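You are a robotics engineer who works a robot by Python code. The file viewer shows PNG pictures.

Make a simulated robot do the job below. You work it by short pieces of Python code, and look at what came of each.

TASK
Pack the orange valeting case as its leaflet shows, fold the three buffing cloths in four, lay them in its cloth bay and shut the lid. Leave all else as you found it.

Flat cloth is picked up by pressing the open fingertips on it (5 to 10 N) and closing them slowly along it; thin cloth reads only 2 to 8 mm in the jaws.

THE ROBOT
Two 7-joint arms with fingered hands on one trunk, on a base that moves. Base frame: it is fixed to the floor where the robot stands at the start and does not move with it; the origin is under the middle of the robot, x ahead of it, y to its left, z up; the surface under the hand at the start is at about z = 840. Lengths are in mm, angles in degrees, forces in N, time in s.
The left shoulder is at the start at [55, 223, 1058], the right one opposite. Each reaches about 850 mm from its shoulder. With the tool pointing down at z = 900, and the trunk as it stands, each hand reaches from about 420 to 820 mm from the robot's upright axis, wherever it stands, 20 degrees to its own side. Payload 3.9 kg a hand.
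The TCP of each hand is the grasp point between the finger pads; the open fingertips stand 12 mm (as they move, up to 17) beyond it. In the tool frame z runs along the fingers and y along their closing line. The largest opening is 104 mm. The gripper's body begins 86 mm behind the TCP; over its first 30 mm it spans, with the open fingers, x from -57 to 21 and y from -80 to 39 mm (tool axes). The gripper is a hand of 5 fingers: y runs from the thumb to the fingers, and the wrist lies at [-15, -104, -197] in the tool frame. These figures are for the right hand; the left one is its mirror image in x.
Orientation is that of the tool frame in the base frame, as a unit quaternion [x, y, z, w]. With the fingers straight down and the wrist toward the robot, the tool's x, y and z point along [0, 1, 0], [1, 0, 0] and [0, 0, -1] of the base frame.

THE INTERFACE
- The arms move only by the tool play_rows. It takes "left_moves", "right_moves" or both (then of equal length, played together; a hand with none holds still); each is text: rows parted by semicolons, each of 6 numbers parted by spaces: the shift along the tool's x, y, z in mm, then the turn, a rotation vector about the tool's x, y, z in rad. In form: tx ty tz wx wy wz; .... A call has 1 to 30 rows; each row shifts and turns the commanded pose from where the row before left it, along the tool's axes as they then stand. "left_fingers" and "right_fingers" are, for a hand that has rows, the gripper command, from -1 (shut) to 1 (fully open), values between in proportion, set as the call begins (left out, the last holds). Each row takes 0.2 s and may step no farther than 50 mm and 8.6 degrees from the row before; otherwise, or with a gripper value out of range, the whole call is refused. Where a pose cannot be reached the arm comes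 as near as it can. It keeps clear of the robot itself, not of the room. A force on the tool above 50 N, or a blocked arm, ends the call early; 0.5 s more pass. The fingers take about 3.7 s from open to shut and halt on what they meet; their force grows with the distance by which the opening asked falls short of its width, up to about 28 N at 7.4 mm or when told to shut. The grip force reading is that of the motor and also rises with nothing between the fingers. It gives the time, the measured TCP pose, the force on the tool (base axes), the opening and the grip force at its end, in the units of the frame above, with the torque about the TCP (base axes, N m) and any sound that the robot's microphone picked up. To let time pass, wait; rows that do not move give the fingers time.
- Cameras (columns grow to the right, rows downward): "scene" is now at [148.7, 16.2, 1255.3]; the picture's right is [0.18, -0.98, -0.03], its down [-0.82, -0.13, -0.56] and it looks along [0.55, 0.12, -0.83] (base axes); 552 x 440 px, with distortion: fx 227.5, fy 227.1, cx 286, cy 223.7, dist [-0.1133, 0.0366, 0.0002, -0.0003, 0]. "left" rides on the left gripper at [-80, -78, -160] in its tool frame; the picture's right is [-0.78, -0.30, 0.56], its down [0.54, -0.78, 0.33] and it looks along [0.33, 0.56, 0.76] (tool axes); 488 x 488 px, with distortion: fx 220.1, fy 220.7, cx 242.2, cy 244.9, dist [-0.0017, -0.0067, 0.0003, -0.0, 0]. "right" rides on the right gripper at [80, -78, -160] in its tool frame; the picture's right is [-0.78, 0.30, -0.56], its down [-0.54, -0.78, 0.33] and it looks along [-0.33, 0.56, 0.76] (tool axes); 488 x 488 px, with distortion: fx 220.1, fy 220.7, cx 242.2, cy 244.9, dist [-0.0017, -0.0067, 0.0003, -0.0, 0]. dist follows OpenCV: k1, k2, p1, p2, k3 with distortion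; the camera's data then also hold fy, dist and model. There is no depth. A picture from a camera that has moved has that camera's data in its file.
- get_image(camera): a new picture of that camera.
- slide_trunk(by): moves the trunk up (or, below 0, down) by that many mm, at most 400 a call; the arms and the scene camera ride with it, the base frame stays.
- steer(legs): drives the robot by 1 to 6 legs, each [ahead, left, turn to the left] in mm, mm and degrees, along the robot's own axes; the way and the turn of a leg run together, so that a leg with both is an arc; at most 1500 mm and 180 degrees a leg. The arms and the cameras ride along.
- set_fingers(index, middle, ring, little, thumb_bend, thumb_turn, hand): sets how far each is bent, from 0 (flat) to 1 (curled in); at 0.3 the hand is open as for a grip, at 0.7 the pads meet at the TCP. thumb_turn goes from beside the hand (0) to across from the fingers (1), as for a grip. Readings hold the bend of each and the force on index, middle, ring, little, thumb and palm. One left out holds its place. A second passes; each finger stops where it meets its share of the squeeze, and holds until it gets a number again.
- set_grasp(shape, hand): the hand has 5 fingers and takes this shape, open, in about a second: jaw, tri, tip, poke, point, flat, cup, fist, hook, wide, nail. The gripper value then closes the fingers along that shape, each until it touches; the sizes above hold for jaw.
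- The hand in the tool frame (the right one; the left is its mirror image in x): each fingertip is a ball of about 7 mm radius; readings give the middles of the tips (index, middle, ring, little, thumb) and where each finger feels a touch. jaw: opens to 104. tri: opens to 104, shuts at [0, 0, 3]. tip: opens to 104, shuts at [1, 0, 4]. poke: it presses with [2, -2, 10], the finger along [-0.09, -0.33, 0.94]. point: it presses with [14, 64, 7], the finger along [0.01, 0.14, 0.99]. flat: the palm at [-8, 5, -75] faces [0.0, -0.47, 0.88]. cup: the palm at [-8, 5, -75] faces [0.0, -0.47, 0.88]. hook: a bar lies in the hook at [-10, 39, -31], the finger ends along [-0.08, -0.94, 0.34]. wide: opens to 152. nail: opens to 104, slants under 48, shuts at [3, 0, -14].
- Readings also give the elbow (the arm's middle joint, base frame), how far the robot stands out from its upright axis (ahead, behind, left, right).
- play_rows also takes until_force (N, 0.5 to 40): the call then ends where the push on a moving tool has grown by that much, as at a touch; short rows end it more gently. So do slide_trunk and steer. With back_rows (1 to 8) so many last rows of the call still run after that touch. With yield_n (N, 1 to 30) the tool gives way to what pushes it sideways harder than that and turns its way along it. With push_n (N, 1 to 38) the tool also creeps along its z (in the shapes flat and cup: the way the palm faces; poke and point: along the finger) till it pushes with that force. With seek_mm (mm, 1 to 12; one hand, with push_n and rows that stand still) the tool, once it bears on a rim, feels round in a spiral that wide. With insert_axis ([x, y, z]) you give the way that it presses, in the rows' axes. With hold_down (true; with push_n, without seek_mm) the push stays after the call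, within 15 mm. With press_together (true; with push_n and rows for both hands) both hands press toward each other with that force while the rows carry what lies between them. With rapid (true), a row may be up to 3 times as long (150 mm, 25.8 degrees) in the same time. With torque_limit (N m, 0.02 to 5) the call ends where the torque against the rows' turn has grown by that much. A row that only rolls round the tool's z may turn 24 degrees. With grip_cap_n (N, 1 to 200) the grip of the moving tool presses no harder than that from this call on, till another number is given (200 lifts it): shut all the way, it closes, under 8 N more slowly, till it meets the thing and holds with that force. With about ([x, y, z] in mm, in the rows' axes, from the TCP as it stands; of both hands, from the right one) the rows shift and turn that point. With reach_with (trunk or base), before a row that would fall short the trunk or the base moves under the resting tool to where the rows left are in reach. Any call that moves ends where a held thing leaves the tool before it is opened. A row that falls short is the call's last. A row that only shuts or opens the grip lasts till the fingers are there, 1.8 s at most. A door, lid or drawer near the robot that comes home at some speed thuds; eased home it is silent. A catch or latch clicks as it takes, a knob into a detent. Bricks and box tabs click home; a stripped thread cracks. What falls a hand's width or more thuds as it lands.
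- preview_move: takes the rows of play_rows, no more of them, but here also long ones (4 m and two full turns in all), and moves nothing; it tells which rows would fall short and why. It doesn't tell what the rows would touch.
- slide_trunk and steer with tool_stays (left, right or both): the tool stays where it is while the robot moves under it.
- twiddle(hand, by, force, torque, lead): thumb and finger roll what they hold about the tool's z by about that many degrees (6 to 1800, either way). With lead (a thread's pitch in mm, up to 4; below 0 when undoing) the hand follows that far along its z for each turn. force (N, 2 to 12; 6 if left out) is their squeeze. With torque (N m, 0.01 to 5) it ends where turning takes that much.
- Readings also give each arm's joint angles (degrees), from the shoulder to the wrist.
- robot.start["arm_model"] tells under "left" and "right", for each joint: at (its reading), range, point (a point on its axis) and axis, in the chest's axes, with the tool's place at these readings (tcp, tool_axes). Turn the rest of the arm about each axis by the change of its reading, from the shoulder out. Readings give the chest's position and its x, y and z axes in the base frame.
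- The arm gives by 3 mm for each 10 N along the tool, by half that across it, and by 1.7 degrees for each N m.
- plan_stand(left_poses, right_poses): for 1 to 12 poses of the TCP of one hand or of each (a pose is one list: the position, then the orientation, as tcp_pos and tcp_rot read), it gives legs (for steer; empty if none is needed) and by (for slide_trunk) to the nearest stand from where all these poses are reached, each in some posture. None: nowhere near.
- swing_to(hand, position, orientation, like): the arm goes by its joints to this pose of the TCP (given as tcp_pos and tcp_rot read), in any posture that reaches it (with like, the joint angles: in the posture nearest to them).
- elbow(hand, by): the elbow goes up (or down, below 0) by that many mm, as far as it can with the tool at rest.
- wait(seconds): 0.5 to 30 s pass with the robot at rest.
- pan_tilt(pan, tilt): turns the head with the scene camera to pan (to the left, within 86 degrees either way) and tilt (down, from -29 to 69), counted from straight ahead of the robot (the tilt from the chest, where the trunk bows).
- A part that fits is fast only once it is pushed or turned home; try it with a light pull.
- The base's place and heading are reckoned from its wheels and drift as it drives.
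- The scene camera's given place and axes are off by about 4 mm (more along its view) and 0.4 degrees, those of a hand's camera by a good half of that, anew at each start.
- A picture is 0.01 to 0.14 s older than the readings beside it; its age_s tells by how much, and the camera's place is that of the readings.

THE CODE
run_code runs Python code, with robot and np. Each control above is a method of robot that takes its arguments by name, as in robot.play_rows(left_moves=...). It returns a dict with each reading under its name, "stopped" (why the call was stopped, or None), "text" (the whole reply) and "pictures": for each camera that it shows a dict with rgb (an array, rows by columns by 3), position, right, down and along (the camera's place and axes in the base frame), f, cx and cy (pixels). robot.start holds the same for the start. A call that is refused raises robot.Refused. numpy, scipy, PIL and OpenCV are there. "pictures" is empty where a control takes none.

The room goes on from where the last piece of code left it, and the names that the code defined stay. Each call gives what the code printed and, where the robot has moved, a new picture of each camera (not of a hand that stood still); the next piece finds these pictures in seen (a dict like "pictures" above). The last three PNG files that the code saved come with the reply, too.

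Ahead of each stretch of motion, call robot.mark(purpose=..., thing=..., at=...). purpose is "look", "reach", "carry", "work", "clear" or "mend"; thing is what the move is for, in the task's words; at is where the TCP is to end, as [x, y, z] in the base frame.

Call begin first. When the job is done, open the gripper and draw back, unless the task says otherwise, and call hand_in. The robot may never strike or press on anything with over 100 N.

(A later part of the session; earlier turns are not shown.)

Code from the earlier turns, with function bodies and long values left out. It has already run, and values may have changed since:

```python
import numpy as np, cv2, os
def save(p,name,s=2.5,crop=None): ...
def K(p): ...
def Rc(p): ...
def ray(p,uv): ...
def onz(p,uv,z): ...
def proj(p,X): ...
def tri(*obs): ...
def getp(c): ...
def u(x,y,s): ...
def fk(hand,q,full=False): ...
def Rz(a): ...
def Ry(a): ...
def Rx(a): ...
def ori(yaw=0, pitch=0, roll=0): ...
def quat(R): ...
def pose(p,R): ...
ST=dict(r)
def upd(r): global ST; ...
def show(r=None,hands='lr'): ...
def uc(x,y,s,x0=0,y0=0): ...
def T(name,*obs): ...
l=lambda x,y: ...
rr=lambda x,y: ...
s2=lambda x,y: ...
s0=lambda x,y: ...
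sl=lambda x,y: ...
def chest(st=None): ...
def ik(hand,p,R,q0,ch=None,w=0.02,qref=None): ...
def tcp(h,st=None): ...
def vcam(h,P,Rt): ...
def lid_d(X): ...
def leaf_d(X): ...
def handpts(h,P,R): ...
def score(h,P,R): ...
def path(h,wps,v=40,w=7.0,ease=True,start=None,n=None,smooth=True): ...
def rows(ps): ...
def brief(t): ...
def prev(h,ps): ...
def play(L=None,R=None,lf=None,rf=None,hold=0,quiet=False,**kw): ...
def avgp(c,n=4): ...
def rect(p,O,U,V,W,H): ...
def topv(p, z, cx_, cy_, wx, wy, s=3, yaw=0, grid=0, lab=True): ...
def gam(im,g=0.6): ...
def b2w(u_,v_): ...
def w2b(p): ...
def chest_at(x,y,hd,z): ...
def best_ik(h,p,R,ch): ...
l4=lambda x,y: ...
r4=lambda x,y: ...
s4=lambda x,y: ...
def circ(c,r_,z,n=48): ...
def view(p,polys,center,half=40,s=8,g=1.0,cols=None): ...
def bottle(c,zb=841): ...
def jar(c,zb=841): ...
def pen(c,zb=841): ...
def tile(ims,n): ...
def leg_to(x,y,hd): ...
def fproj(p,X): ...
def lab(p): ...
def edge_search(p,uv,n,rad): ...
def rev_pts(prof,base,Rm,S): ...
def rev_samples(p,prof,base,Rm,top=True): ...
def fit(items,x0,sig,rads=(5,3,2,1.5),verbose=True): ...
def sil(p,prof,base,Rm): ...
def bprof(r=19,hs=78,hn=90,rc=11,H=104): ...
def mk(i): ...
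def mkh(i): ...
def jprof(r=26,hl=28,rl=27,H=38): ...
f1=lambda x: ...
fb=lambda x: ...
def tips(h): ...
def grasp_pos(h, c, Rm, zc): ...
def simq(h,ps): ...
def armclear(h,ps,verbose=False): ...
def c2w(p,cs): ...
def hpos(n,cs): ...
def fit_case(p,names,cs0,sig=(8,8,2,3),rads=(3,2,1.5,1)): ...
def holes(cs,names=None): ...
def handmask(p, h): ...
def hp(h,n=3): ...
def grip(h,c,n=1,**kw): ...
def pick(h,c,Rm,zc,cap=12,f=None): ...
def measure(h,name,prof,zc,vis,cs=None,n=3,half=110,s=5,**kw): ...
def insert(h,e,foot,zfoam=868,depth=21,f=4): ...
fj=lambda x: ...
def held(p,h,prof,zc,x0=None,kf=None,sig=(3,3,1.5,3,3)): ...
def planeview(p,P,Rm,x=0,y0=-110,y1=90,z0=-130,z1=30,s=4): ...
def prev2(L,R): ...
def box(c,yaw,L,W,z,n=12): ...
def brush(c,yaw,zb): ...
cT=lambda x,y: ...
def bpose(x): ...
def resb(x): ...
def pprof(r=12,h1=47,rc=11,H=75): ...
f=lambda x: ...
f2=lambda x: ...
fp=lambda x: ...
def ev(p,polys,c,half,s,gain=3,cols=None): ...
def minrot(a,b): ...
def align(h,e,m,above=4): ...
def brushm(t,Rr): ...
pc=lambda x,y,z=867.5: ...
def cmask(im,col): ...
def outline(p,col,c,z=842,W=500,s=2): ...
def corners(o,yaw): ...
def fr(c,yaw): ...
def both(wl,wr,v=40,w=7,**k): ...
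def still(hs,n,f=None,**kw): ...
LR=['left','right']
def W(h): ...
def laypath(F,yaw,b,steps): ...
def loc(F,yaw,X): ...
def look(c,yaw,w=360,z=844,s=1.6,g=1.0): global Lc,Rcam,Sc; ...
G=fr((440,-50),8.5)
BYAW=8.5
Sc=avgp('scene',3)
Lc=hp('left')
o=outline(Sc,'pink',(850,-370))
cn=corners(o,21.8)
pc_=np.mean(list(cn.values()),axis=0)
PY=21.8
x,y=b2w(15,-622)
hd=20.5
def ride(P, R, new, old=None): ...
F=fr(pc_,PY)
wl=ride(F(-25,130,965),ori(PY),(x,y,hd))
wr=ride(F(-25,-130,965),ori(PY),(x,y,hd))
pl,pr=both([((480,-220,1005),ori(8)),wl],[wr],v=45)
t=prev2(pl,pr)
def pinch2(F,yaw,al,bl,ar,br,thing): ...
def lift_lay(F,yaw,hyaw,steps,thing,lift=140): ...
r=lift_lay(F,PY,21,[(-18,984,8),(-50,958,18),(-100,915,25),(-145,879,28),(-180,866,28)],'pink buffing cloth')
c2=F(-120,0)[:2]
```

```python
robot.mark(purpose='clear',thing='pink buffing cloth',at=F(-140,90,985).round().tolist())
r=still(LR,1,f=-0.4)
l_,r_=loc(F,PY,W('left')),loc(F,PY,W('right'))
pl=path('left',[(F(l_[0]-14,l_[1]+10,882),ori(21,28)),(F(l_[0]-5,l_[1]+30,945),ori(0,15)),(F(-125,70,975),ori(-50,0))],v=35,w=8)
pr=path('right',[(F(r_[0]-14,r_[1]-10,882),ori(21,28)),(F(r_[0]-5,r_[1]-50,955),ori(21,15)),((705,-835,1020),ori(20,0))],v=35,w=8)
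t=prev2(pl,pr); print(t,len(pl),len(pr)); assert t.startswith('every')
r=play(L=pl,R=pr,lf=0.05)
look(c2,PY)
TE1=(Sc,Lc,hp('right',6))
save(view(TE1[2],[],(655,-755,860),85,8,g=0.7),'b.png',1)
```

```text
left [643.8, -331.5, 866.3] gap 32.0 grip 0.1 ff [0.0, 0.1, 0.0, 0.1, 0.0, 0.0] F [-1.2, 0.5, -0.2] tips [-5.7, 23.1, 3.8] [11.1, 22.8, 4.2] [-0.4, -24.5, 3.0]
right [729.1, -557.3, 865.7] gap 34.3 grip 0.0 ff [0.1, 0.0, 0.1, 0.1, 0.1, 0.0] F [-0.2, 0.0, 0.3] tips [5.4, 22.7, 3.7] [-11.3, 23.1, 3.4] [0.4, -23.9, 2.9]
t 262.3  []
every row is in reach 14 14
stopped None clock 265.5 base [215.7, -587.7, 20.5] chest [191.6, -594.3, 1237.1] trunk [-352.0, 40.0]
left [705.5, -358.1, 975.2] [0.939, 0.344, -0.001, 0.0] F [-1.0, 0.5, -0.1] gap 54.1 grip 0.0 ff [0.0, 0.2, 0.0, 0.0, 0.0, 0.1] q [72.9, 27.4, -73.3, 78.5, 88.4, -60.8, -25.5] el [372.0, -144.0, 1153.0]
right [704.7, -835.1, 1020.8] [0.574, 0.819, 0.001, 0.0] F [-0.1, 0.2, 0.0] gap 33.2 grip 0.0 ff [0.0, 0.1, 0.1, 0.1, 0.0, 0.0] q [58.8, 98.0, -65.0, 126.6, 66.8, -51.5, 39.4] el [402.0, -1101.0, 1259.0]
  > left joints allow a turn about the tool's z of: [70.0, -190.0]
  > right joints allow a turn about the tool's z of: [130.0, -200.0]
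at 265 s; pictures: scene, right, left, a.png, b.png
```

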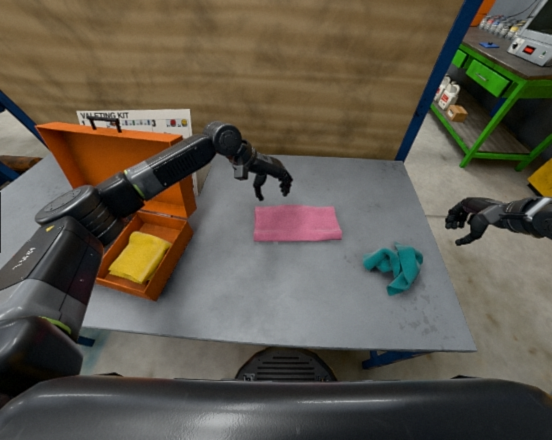

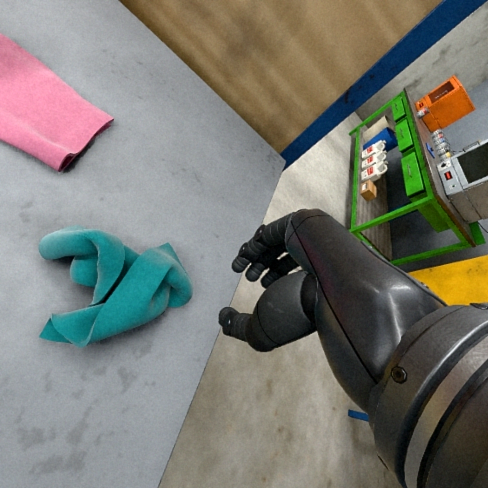

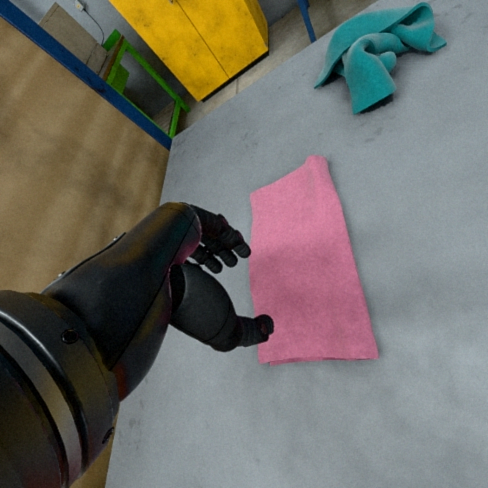

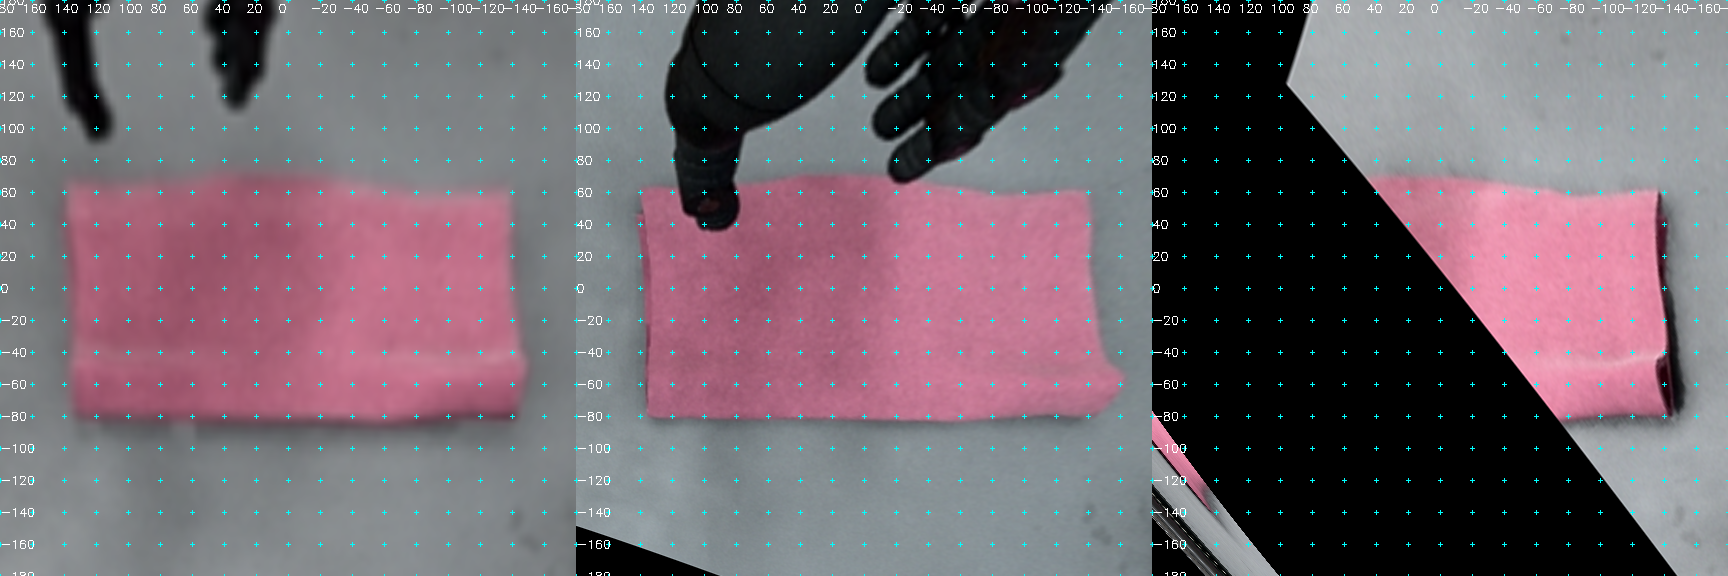

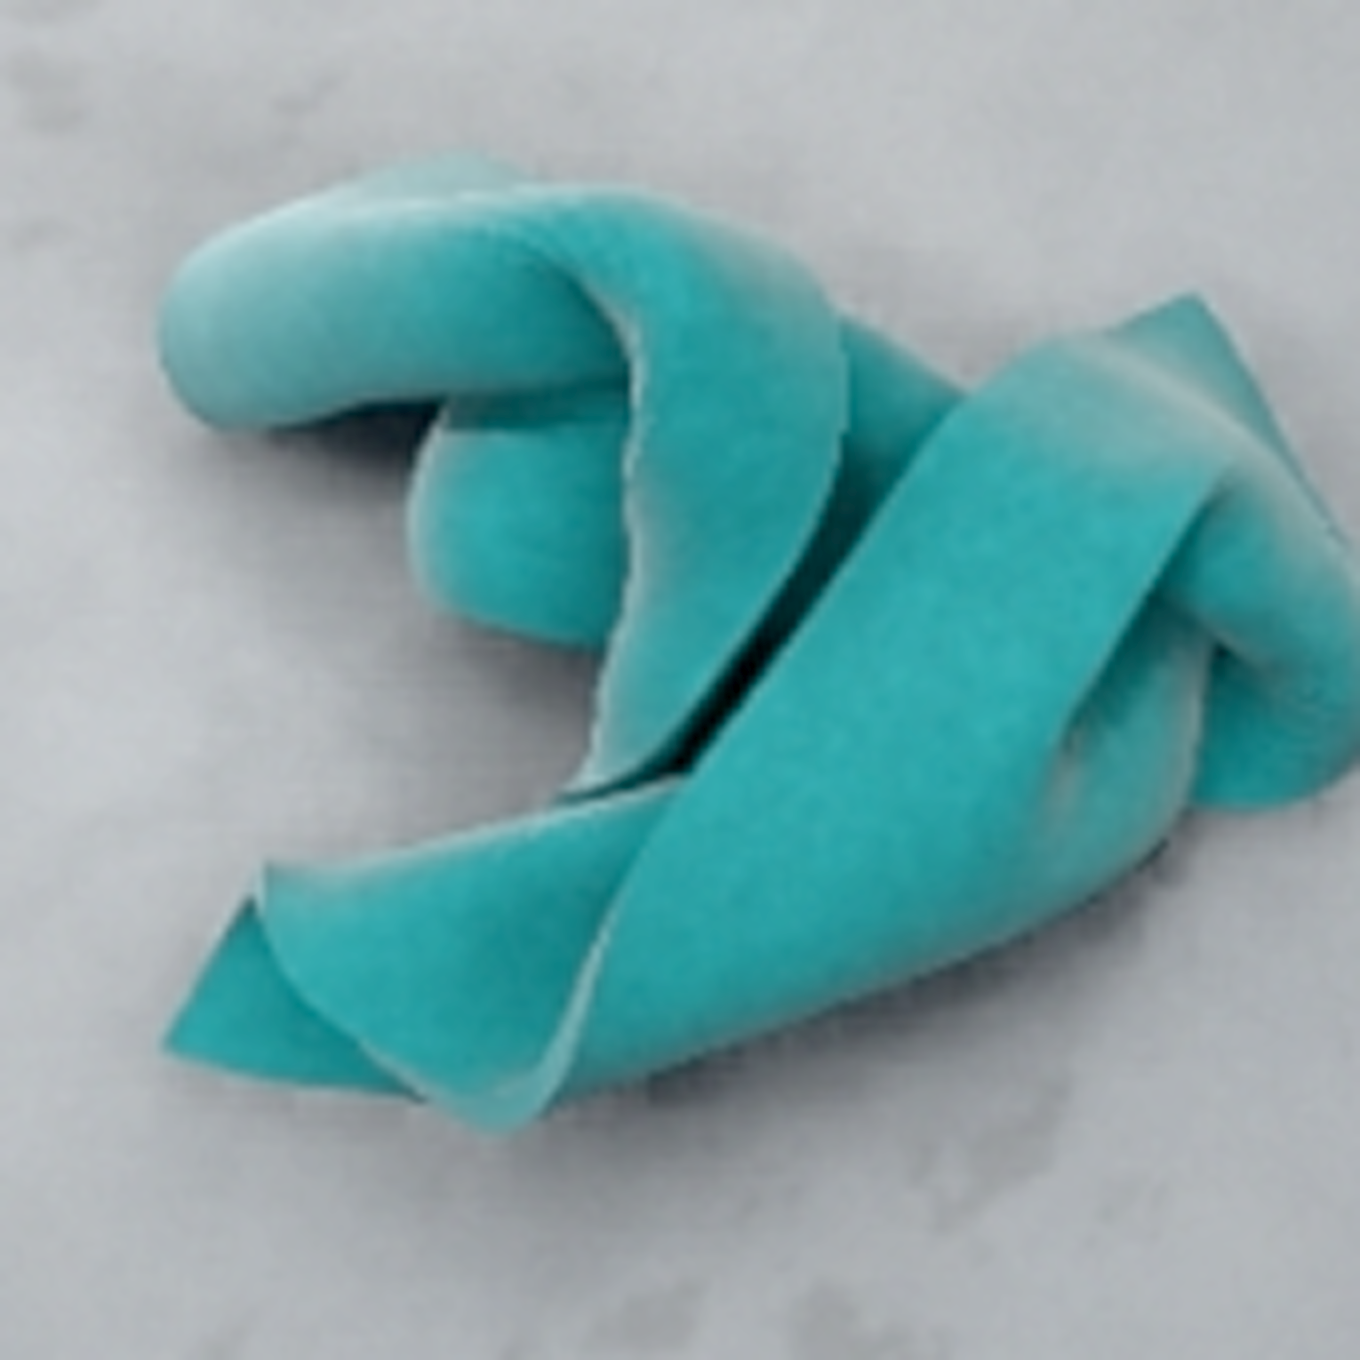

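```python
F2=fr(c2,PY); R2f=ori(PY-93.5,0)
def pinch1(h,p,R,thing,via=None):
    pl=path(h,([(via,R)] if via is not None else [])+[(p,R)],v=35,w=8)
    t=prev(h,pl).split('\n')[0]; assert t.startswith('every'),t
    robot.mark(purpose='reach',thing=thing,at=(p-[0,0,6]).round().tolist())
    r=play(**{h[0].upper():pl},quiet=True); print((p-W(h)).round(1))
    robot.mark(purpose='work',thing=thing,at=(p-[0,0,6]).round().tolist())
    still([h],6,push_n=7); still([h],12,f=-1,push_n=7,grip_cap_n=20)
pinch1('left',F2(-12,-2.5,863),R2f,'pink buffing cloth',F2(-11,12,915))
look(c2,PY)
```

```text
[-0.7 -0.   0.7]
left [726.8, -428.9, 856.9] gap 54.1 grip 0.1 ff [0.0, 0.0, 0.0, 0.0, 0.0, 0.0] F [-0.7, 1.8, 7.0] tips [-6.7, 34.1, 4.7] [10.8, 33.7, 4.3] [0.0, -35.6, 2.6]
t 269.0  []
left [727.3, -429.4, 858.1] gap 0.0 grip 20.1 ff [0.0, 0.0, 0.0, 0.0, 0.0, 0.0] F [-0.7, 1.2, 6.8] tips [-6.7, 4.5, 5.4] [11.8, 2.5, 4.8] [-1.0, -14.8, 3.3]
t 274.2  []
at 274 s; pictures: scene, left, a.png
```

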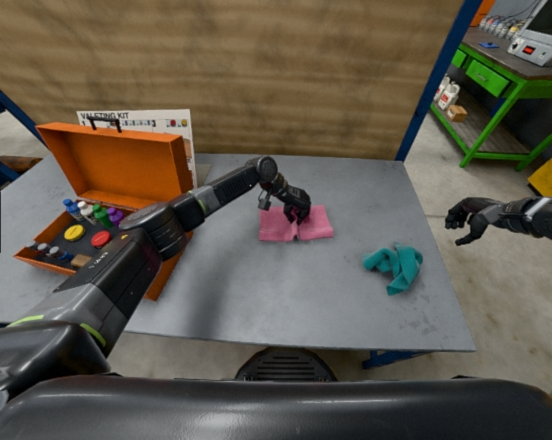

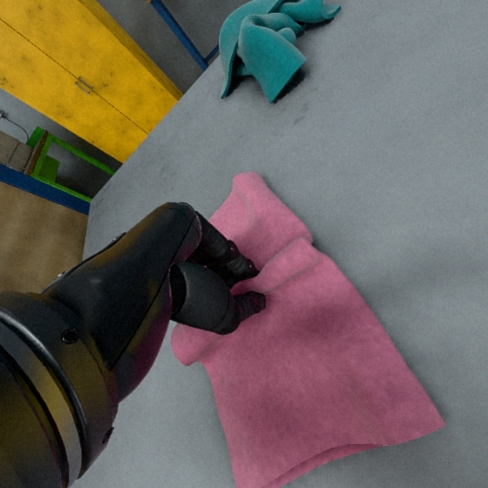

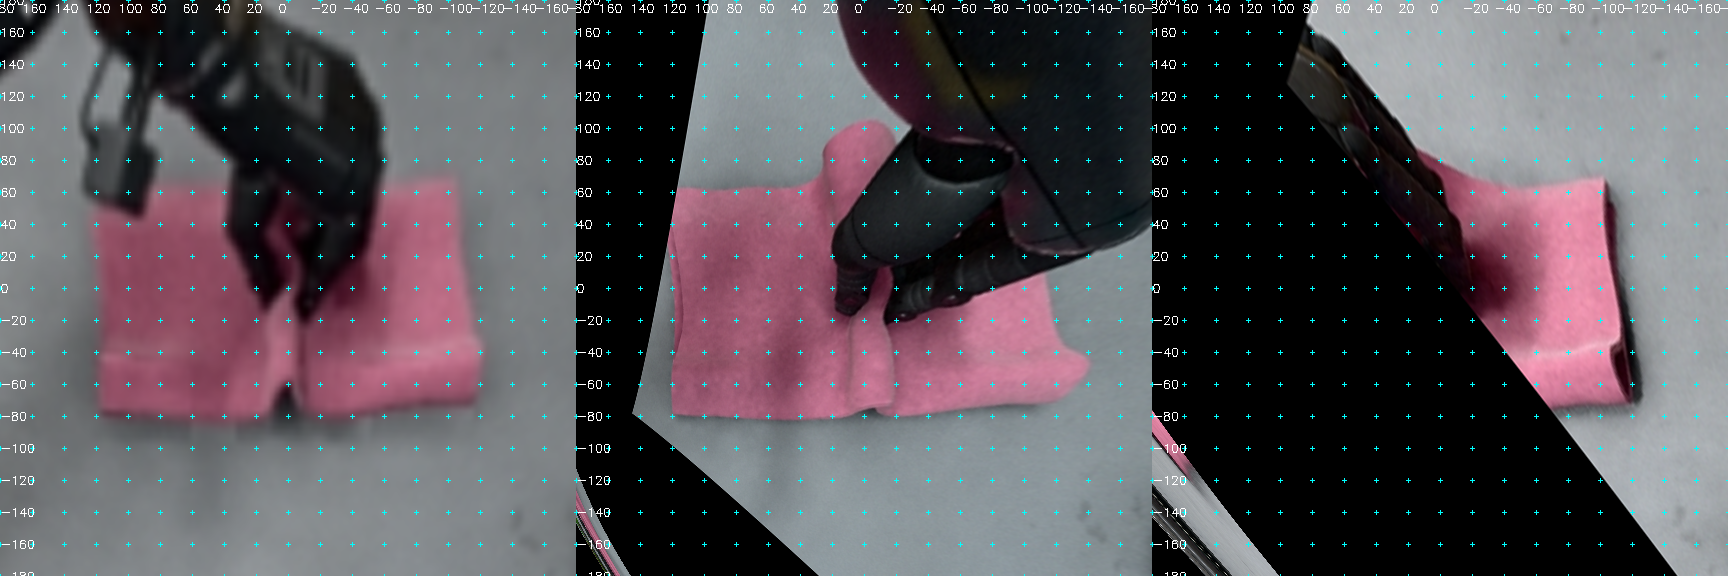

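```python
TE2=Lc
P=W('left')
robot.mark(purpose='carry',thing='pink buffing cloth',at=G(50,0,895).round().tolist())
r=play(L=path('left',[(P+[0,0,30],None),(P+[0,0,150],None)],v=20),quiet=True)
pl=path('left',[((420,-320,1012),ori(-70,0)),(G(-200,-120,1010),ori(-58,0)),(G(-205,-25,1003),ori(-20,-3)),(G(-185,0,996),ori(BYAW,-5))],v=38,w=7.5)
t=prev('left',pl).split('\n')[0]; print(t,len(pl),armclear('left',pl)[::3]); assert t.startswith('every')
r=play(L=pl)
Sc=avgp('scene',3); Lc=hp('left')
save(np.hstack([topv(Lc,z,440,-50,340,300,2,yaw=8.5,grid=20) for z in (865,909)]),'a.png',1)
```

```text
every row is in reach 26 [(188, 1168, 0), (192, 1156, 0), (224, 1159, 0), (270, 1186, 0), (335, 1255, 0), (404, 1308, 0), (427, 1324, 0), (436, 1346, 0), (426, 1393, 0)]
stopped None clock 283.3 base [215.7, -587.7, 20.5] chest [188.5, -593.8, 1237.2] trunk [-352.0, 40.0]
left [256.5, -75.9, 996.7] [0.654, 0.755, -0.033, -0.027] F [-1.0, 0.7, -0.5] gap 0.0 grip 20.2 ff [0.0, 0.1, 0.0, 0.1, 0.0, 0.0] q [34.7, 129.8, -71.8, 130.6, 117.0, -17.1, -24.6] el [-41.0, -160.0, 1402.0]
  > left joints allow a turn about the tool's z of: [140.0, -20.0]
at 284 s; pictures: scene, left, a.png
```

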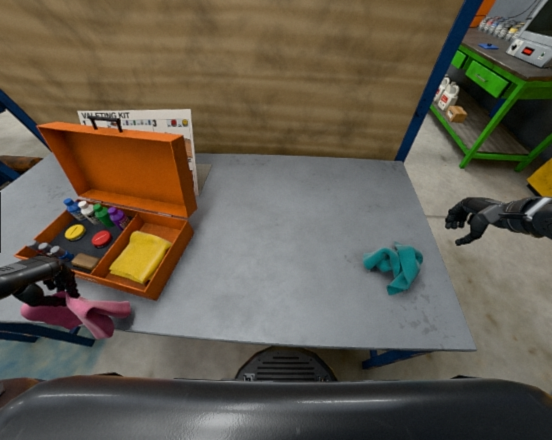

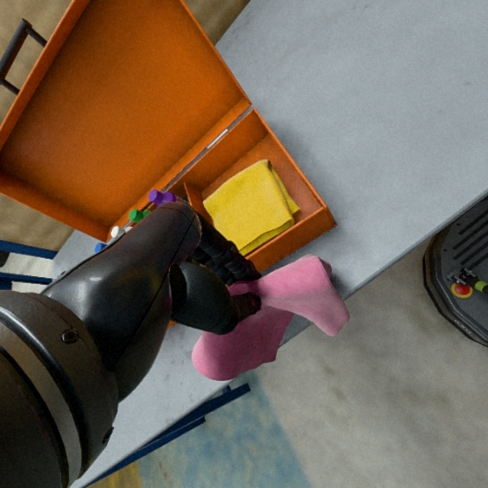

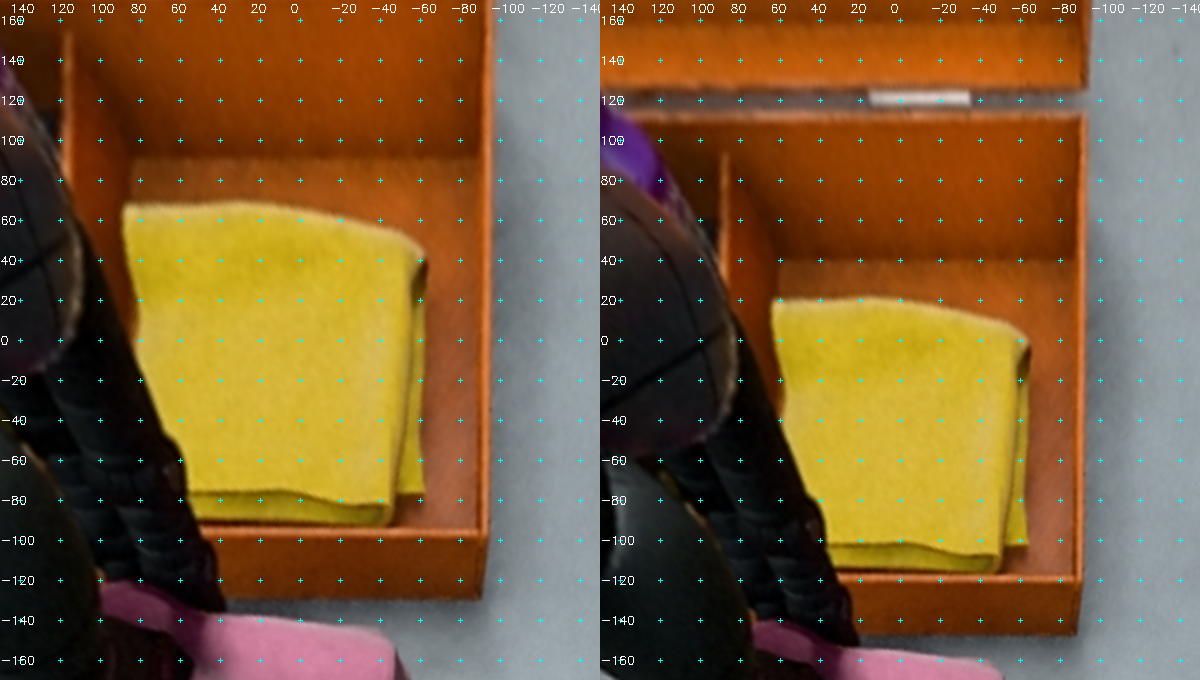

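```python
pl2=path('left',[(G(-122,-4,965),ori(BYAW,-12)),(G(-52,-4,940),ori(BYAW,-17)),(G(5,-4,915),ori(BYAW,-15)),(G(46,-4,897),ori(BYAW,-10))],v=17)
t=prev('left',pl2).split('\n')[0]; assert t.startswith('every'),t
r=play(L=pl2)
Sc=avgp('scene',3); Lc=hp('left')
save(np.hstack([topv(p,880,440,-50,340,300,2,yaw=8.5,grid=20) for p in (Sc,Lc)]),'a.png',1)
```

```text
stopped None clock 289.0 base [215.7, -587.7, 20.5] chest [190.2, -593.3, 1237.4] trunk [-352.0, 40.0]
left [486.9, -46.9, 896.3] [0.651, 0.754, -0.066, -0.056] F [-1.2, 0.7, 0.3] gap 0.0 grip 19.6 ff [0.1, 0.0, 0.0, 0.0, 0.0, 0.1] q [-52.8, 131.1, 3.8, 98.4, 108.1, -8.1, 13.7] el [237.0, -75.0, 1351.0]
  > left joints allow a turn about the tool's z of: [20.0, 0.0]
at 289 s; pictures: scene, left, a.png
```

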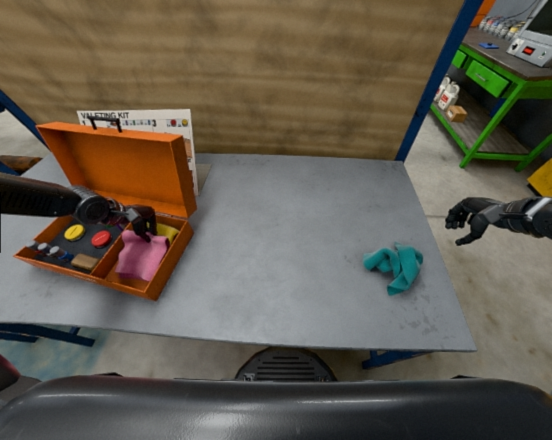

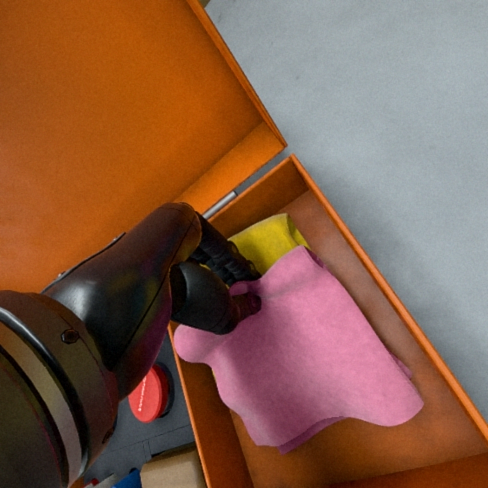

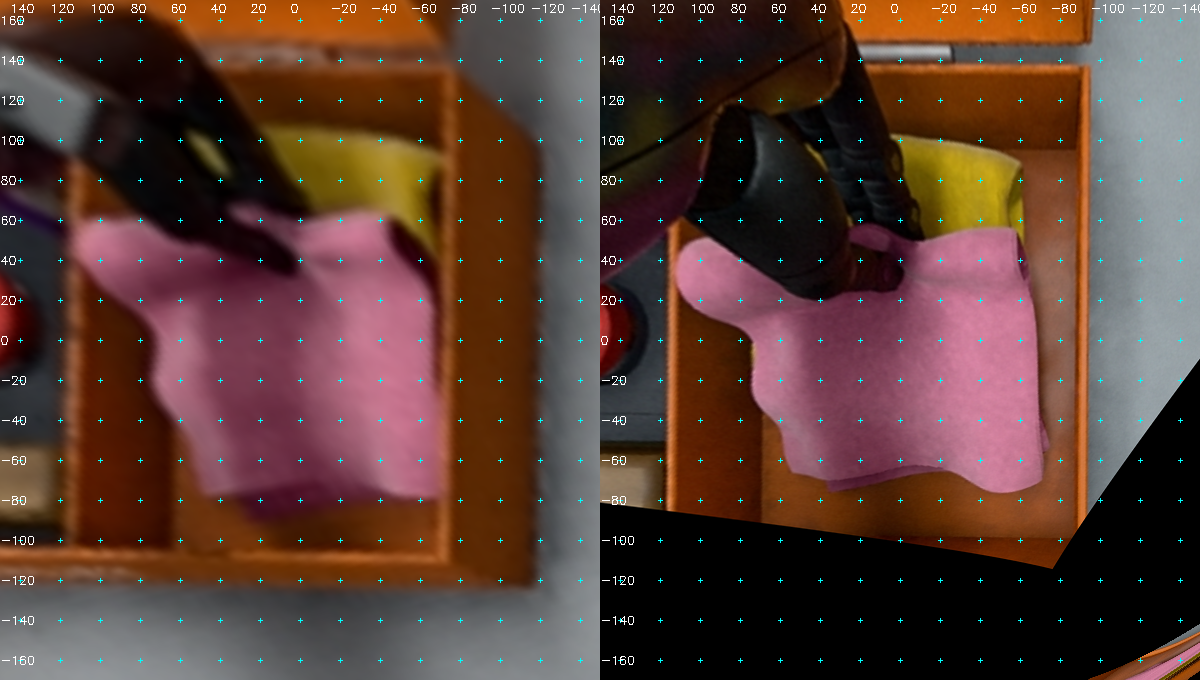

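```python
import inspect
print(tcp('left'), tcp('right'))
```

```text
(array([486.9, -46.9, 896.3]), array([[-0.14596288,  0.97450213, -0.17041255],
       [ 0.98928895,  0.14352241, -0.02662108],
       [-0.00148428, -0.17247294, -0.98501314]])) (array([ 704.4, -835.1, 1021.5]), array([[-0.34120345,  0.93998534,  0.00278533],
       [ 0.93998934,  0.34120345,  0.00048988],
       [-0.00048988,  0.00278533, -0.999996  ]]))
at 289 s; pictures: none, as the robot has not moved
```

```python
look(G(0,0,0),8.5,w=360,z=870,s=1.6)
save(Sc,'b.png',2.2)
save(Lc,'c.png',2)
print(loc(G,8.5,W('left')), tips('left'))
```

```text
[ 46.84305317  -3.86631221 896.3       ] [[489.21372912 -52.22542896 892.18582159]
 [488.24062506 -34.782744   890.76602931]
 [482.23333977 -19.38819244 895.1455619 ]
 [485.20462378  -4.2748476  907.11628781]
 [472.11294347 -46.05001465 895.78962352]]
at 289 s; pictures: a.png, b.png, c.png
```

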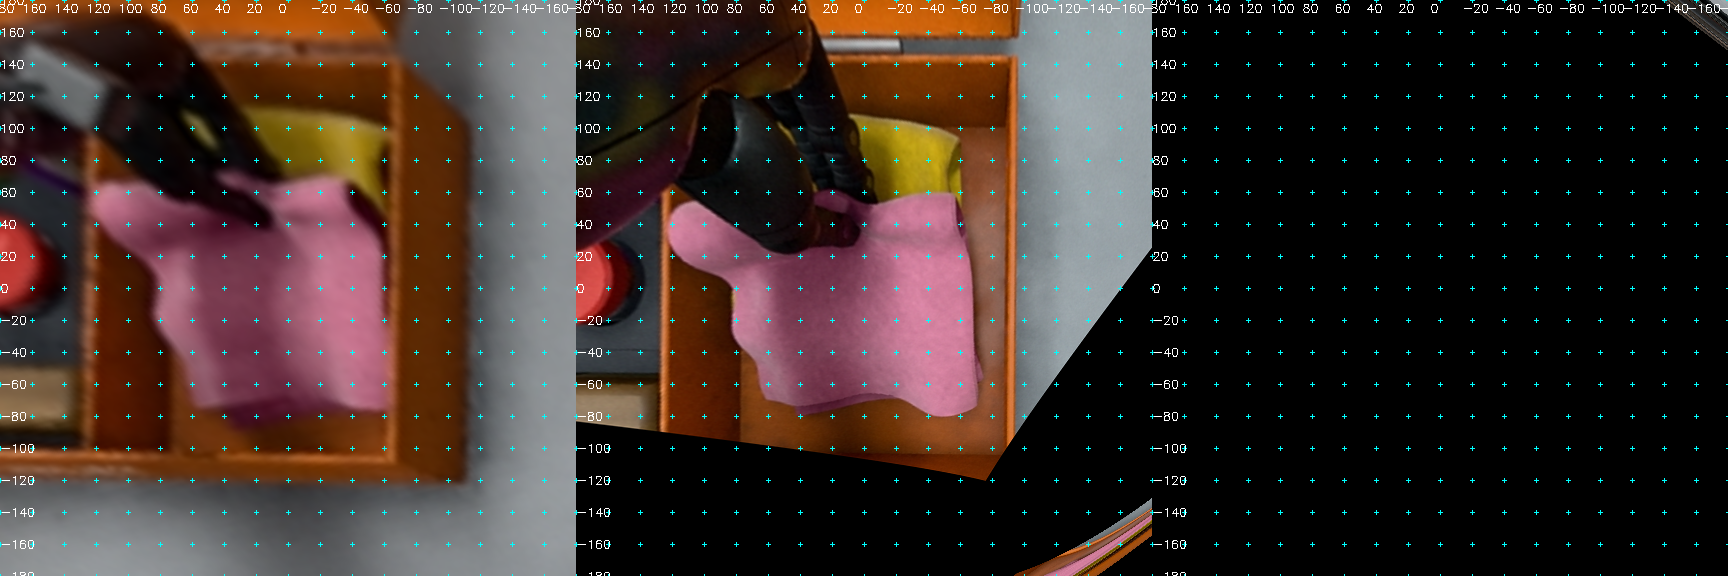

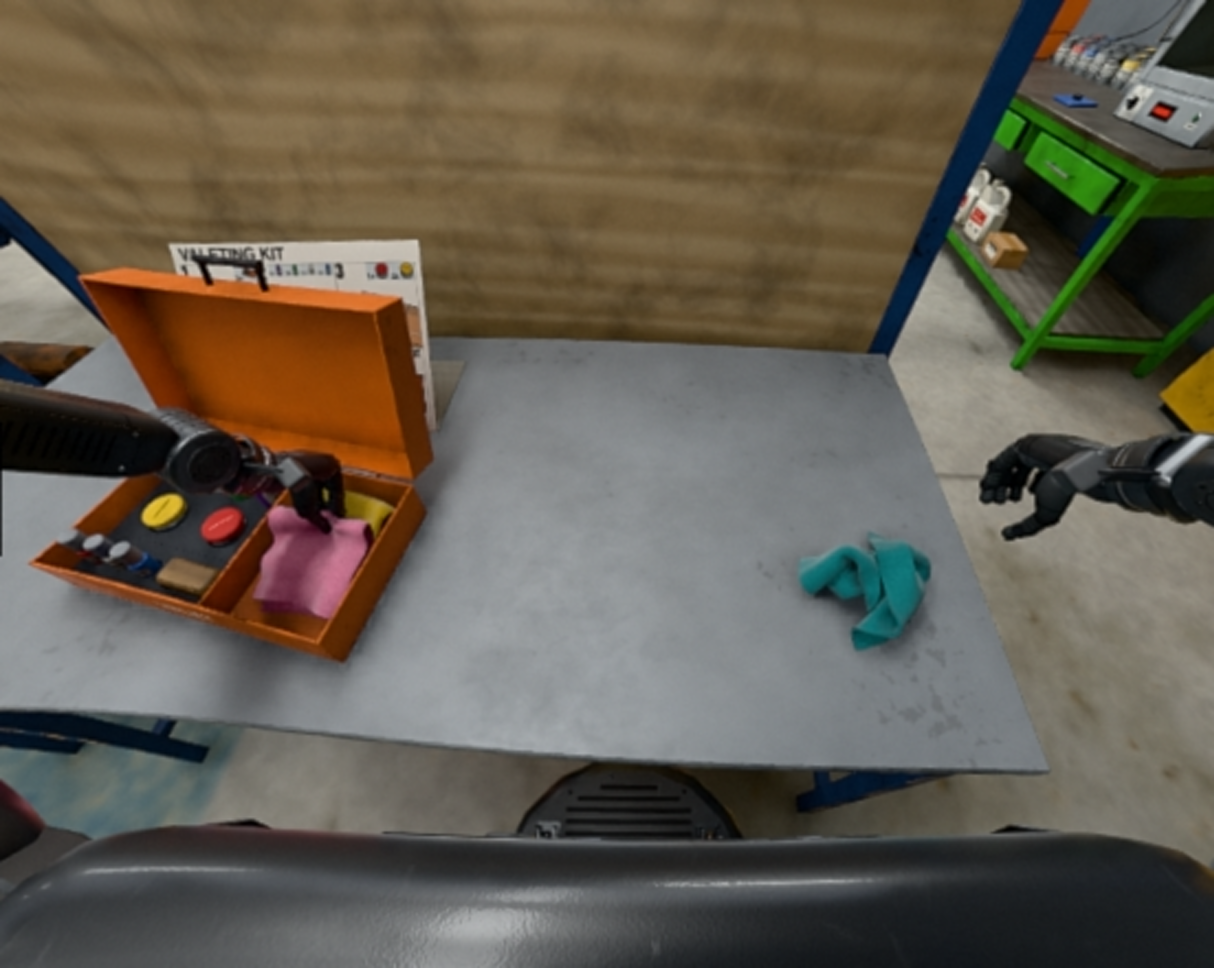

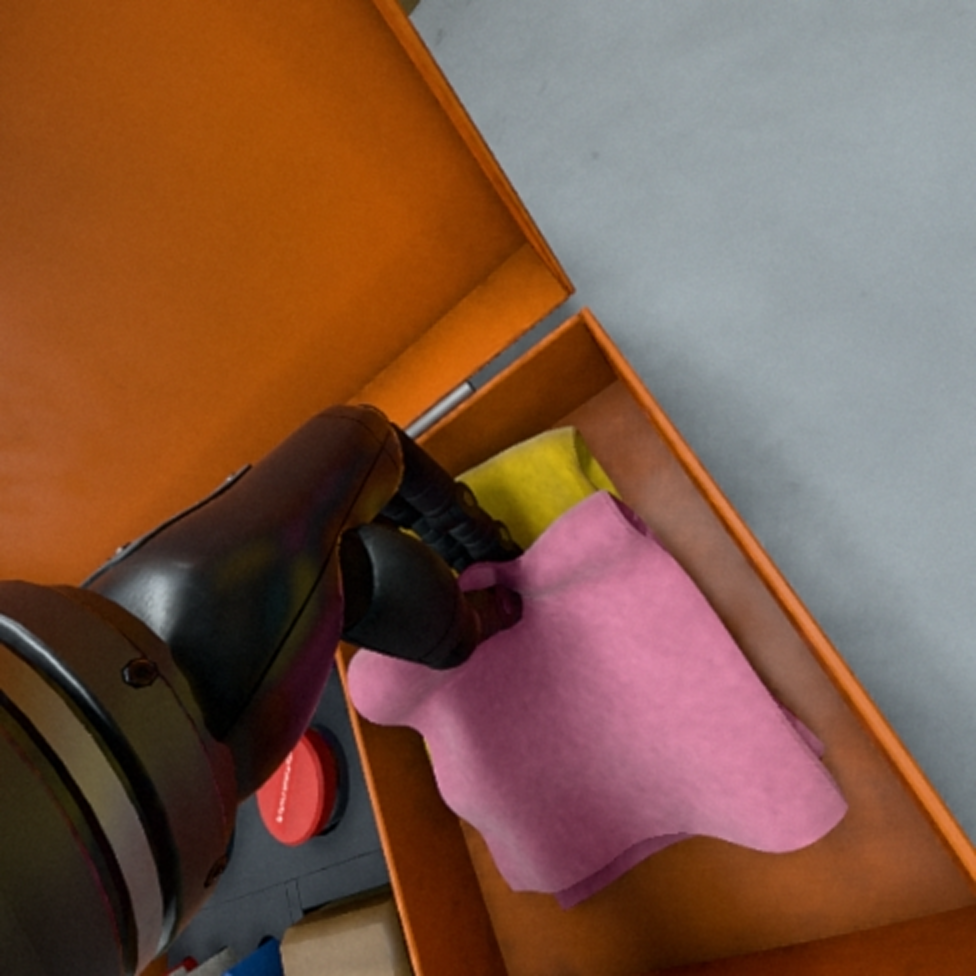

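```python
P0=W('left')
pl=path('left',[(P0+[0,0,45],None),(G(15,-25,1000),ori(8.5,-3))],v=30)
print(prev('left',pl)[:300])
robot.mark(purpose='clear',thing='pink buffing cloth',at=G(15,-25,1000).round().tolist())
still(['left'],1,f=-0.4)
P0=W('left')
pl=path('left',[(P0+[0,0,45],None),(G(15,-25,1000),ori(8.5,-3))],v=30)
r=play(L=pl)
look(G(0,0,0),8.5,w=360,z=870,s=1.6)
save(Lc,'c.png',2)
```

```text
every row is in reach
left fingertips at the last pose, as now bent (base frame): [[461.0, -78.0, 996.0], [461.0, -60.0, 995.0], [454.0, -45.0, 999.0], [455.0, -30.0, 1012.0], [444.0, -72.0, 998.0]]
left [486.8, -46.7, 896.1] gap 31.5 grip 7.3 ff [0.0, 0.1, 0.0, 0.0, 0.0, 0.1] F [-1.1, 0.6, -0.1] tips [-6.0, 23.5, 3.6] [11.3, 23.6, 3.1] [0.1, -20.0, 1.6]
t 290.4  []
stopped stopped in row 3 (left hand): the held thing left the tool; the commanded pose is now the measured one clock 291.7 base [215.7, -587.7, 20.5] chest [190.4, -593.3, 1236.8] trunk [-351.0, 40.0]
left [485.4, -48.3, 948.8] [0.65, 0.755, -0.065, -0.055] F [-1.0, 0.6, 0.0] gap 30.3 grip 0.1 ff [0.0, 0.1, 0.0, 0.0, 0.0, 0.0] q [-41.6, 129.4, 1.6, 102.1, 113.0, -15.3, 8.5] el [206.0, -79.0, 1378.0]
  > left joints allow a turn about the tool's z of: [70.0, -10.0]
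  > stopped in row 3 (left hand): the held thing left the tool; the commanded pose is now the measured one
at 292 s; pictures: scene, left, a.png, c.png
```

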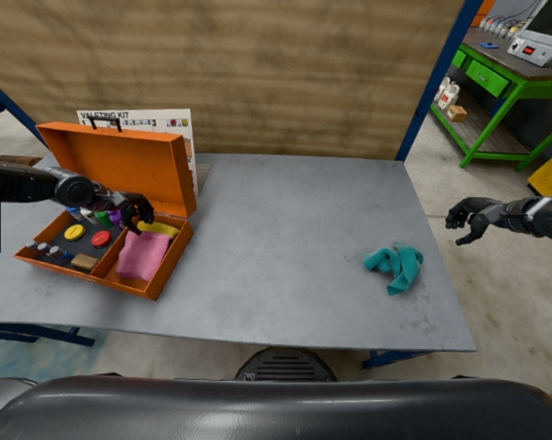

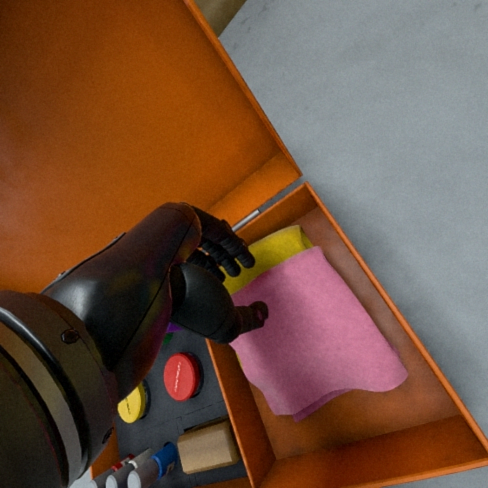

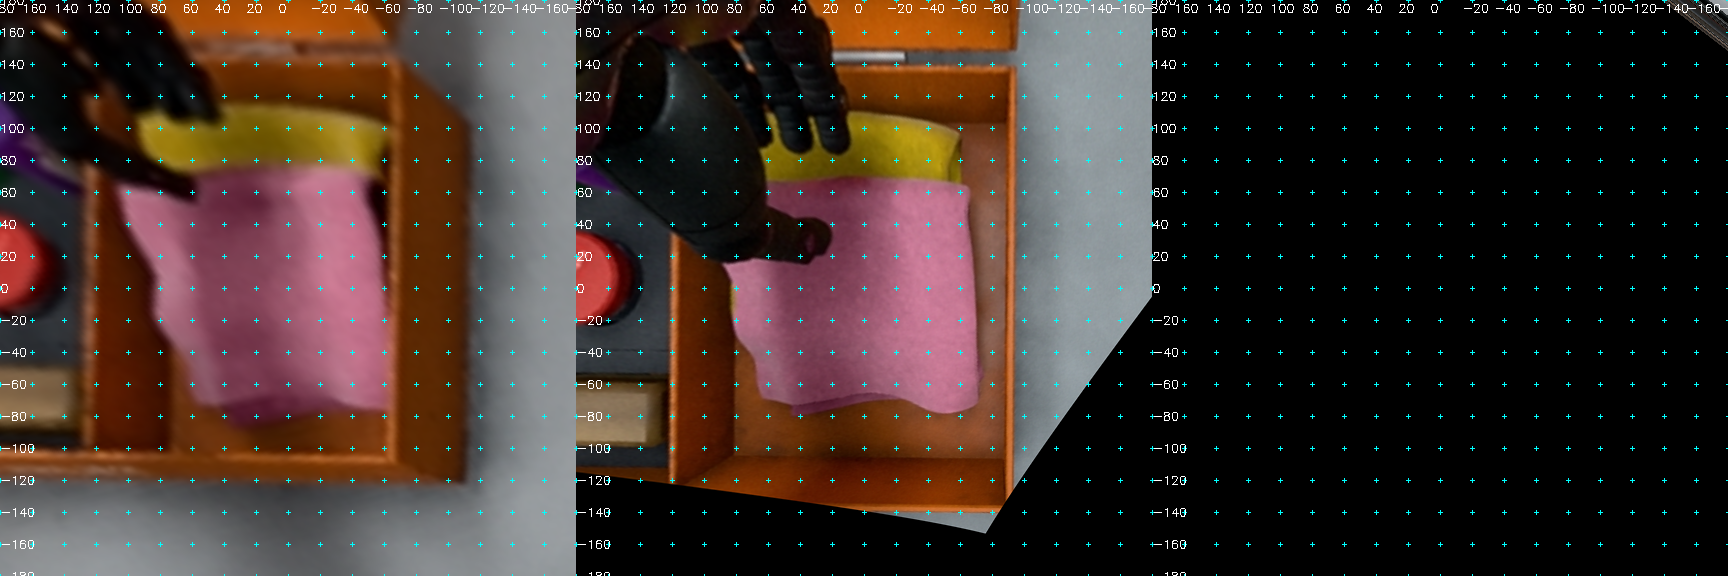

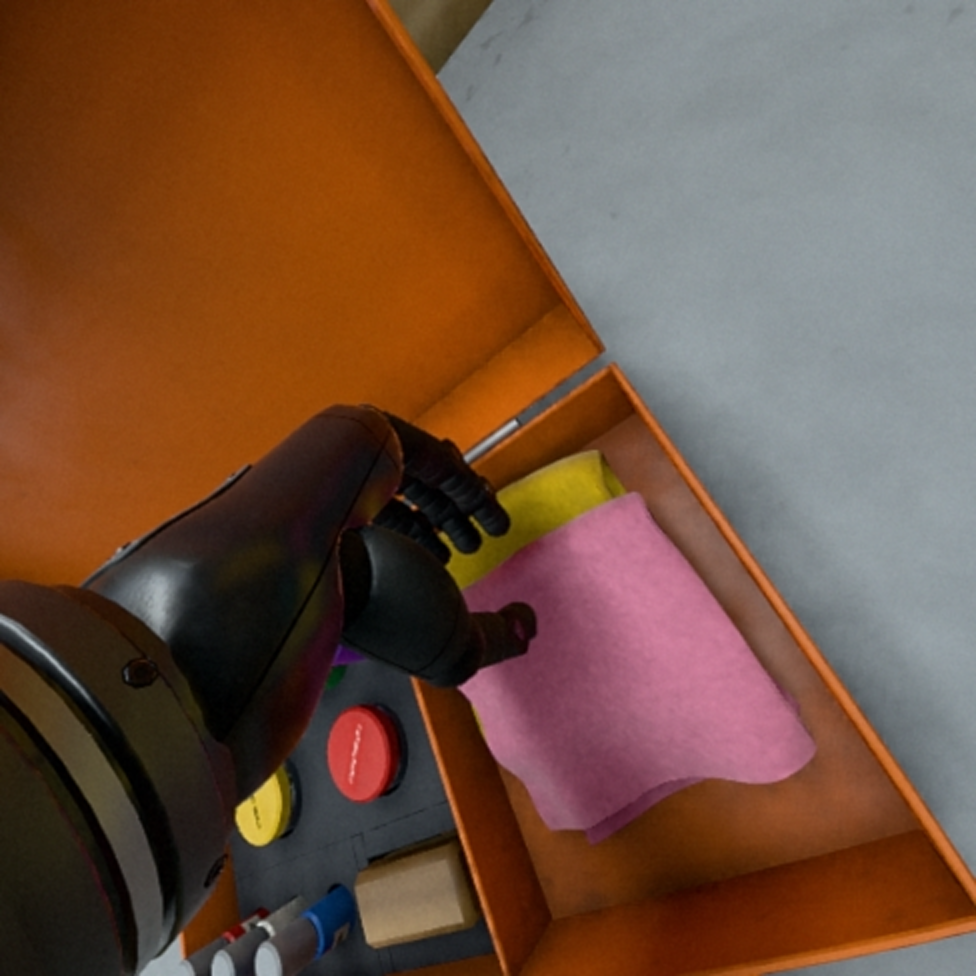

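```python
Rcam=hp('right',4) 
save(gam(Rcam['rgb'],0.8),'a.png',2)
def crop_teal(p,s=7,pad=18,g=0.75):
    m=cmask(p['rgb'],'teal'); ys,xs=np.nonzero(m)
    n,lab,st,_=cv2.connectedComponentsWithStats(m.astype(np.uint8)); k=1+np.argmax(st[1:,4]); x,y,w,h=st[k,:4]
    x0,y0=max(0,x-pad),max(0,y-pad); im=p['rgb'][y0:y+h+pad,x0:x+w+pad]
    print('crop origin',x0,y0,'size',im.shape,'cam',np.round(p['position']))
    return gam(cv2.resize(im,None,fx=s,fy=s,interpolation=cv2.INTER_CUBIC),g)
save(crop_teal(Rcam),'b.png',1)
save(crop_teal(avgp('scene',6),s=12),'c.png',1)
```

```text
crop origin 21 212 size (154, 189, 3) cam [ 605. -784. 1180.]
crop origin 345 228 size (86, 96, 3) cam [ 282. -559. 1440.]
at 292 s; pictures: a.png, b.png, c.png
```

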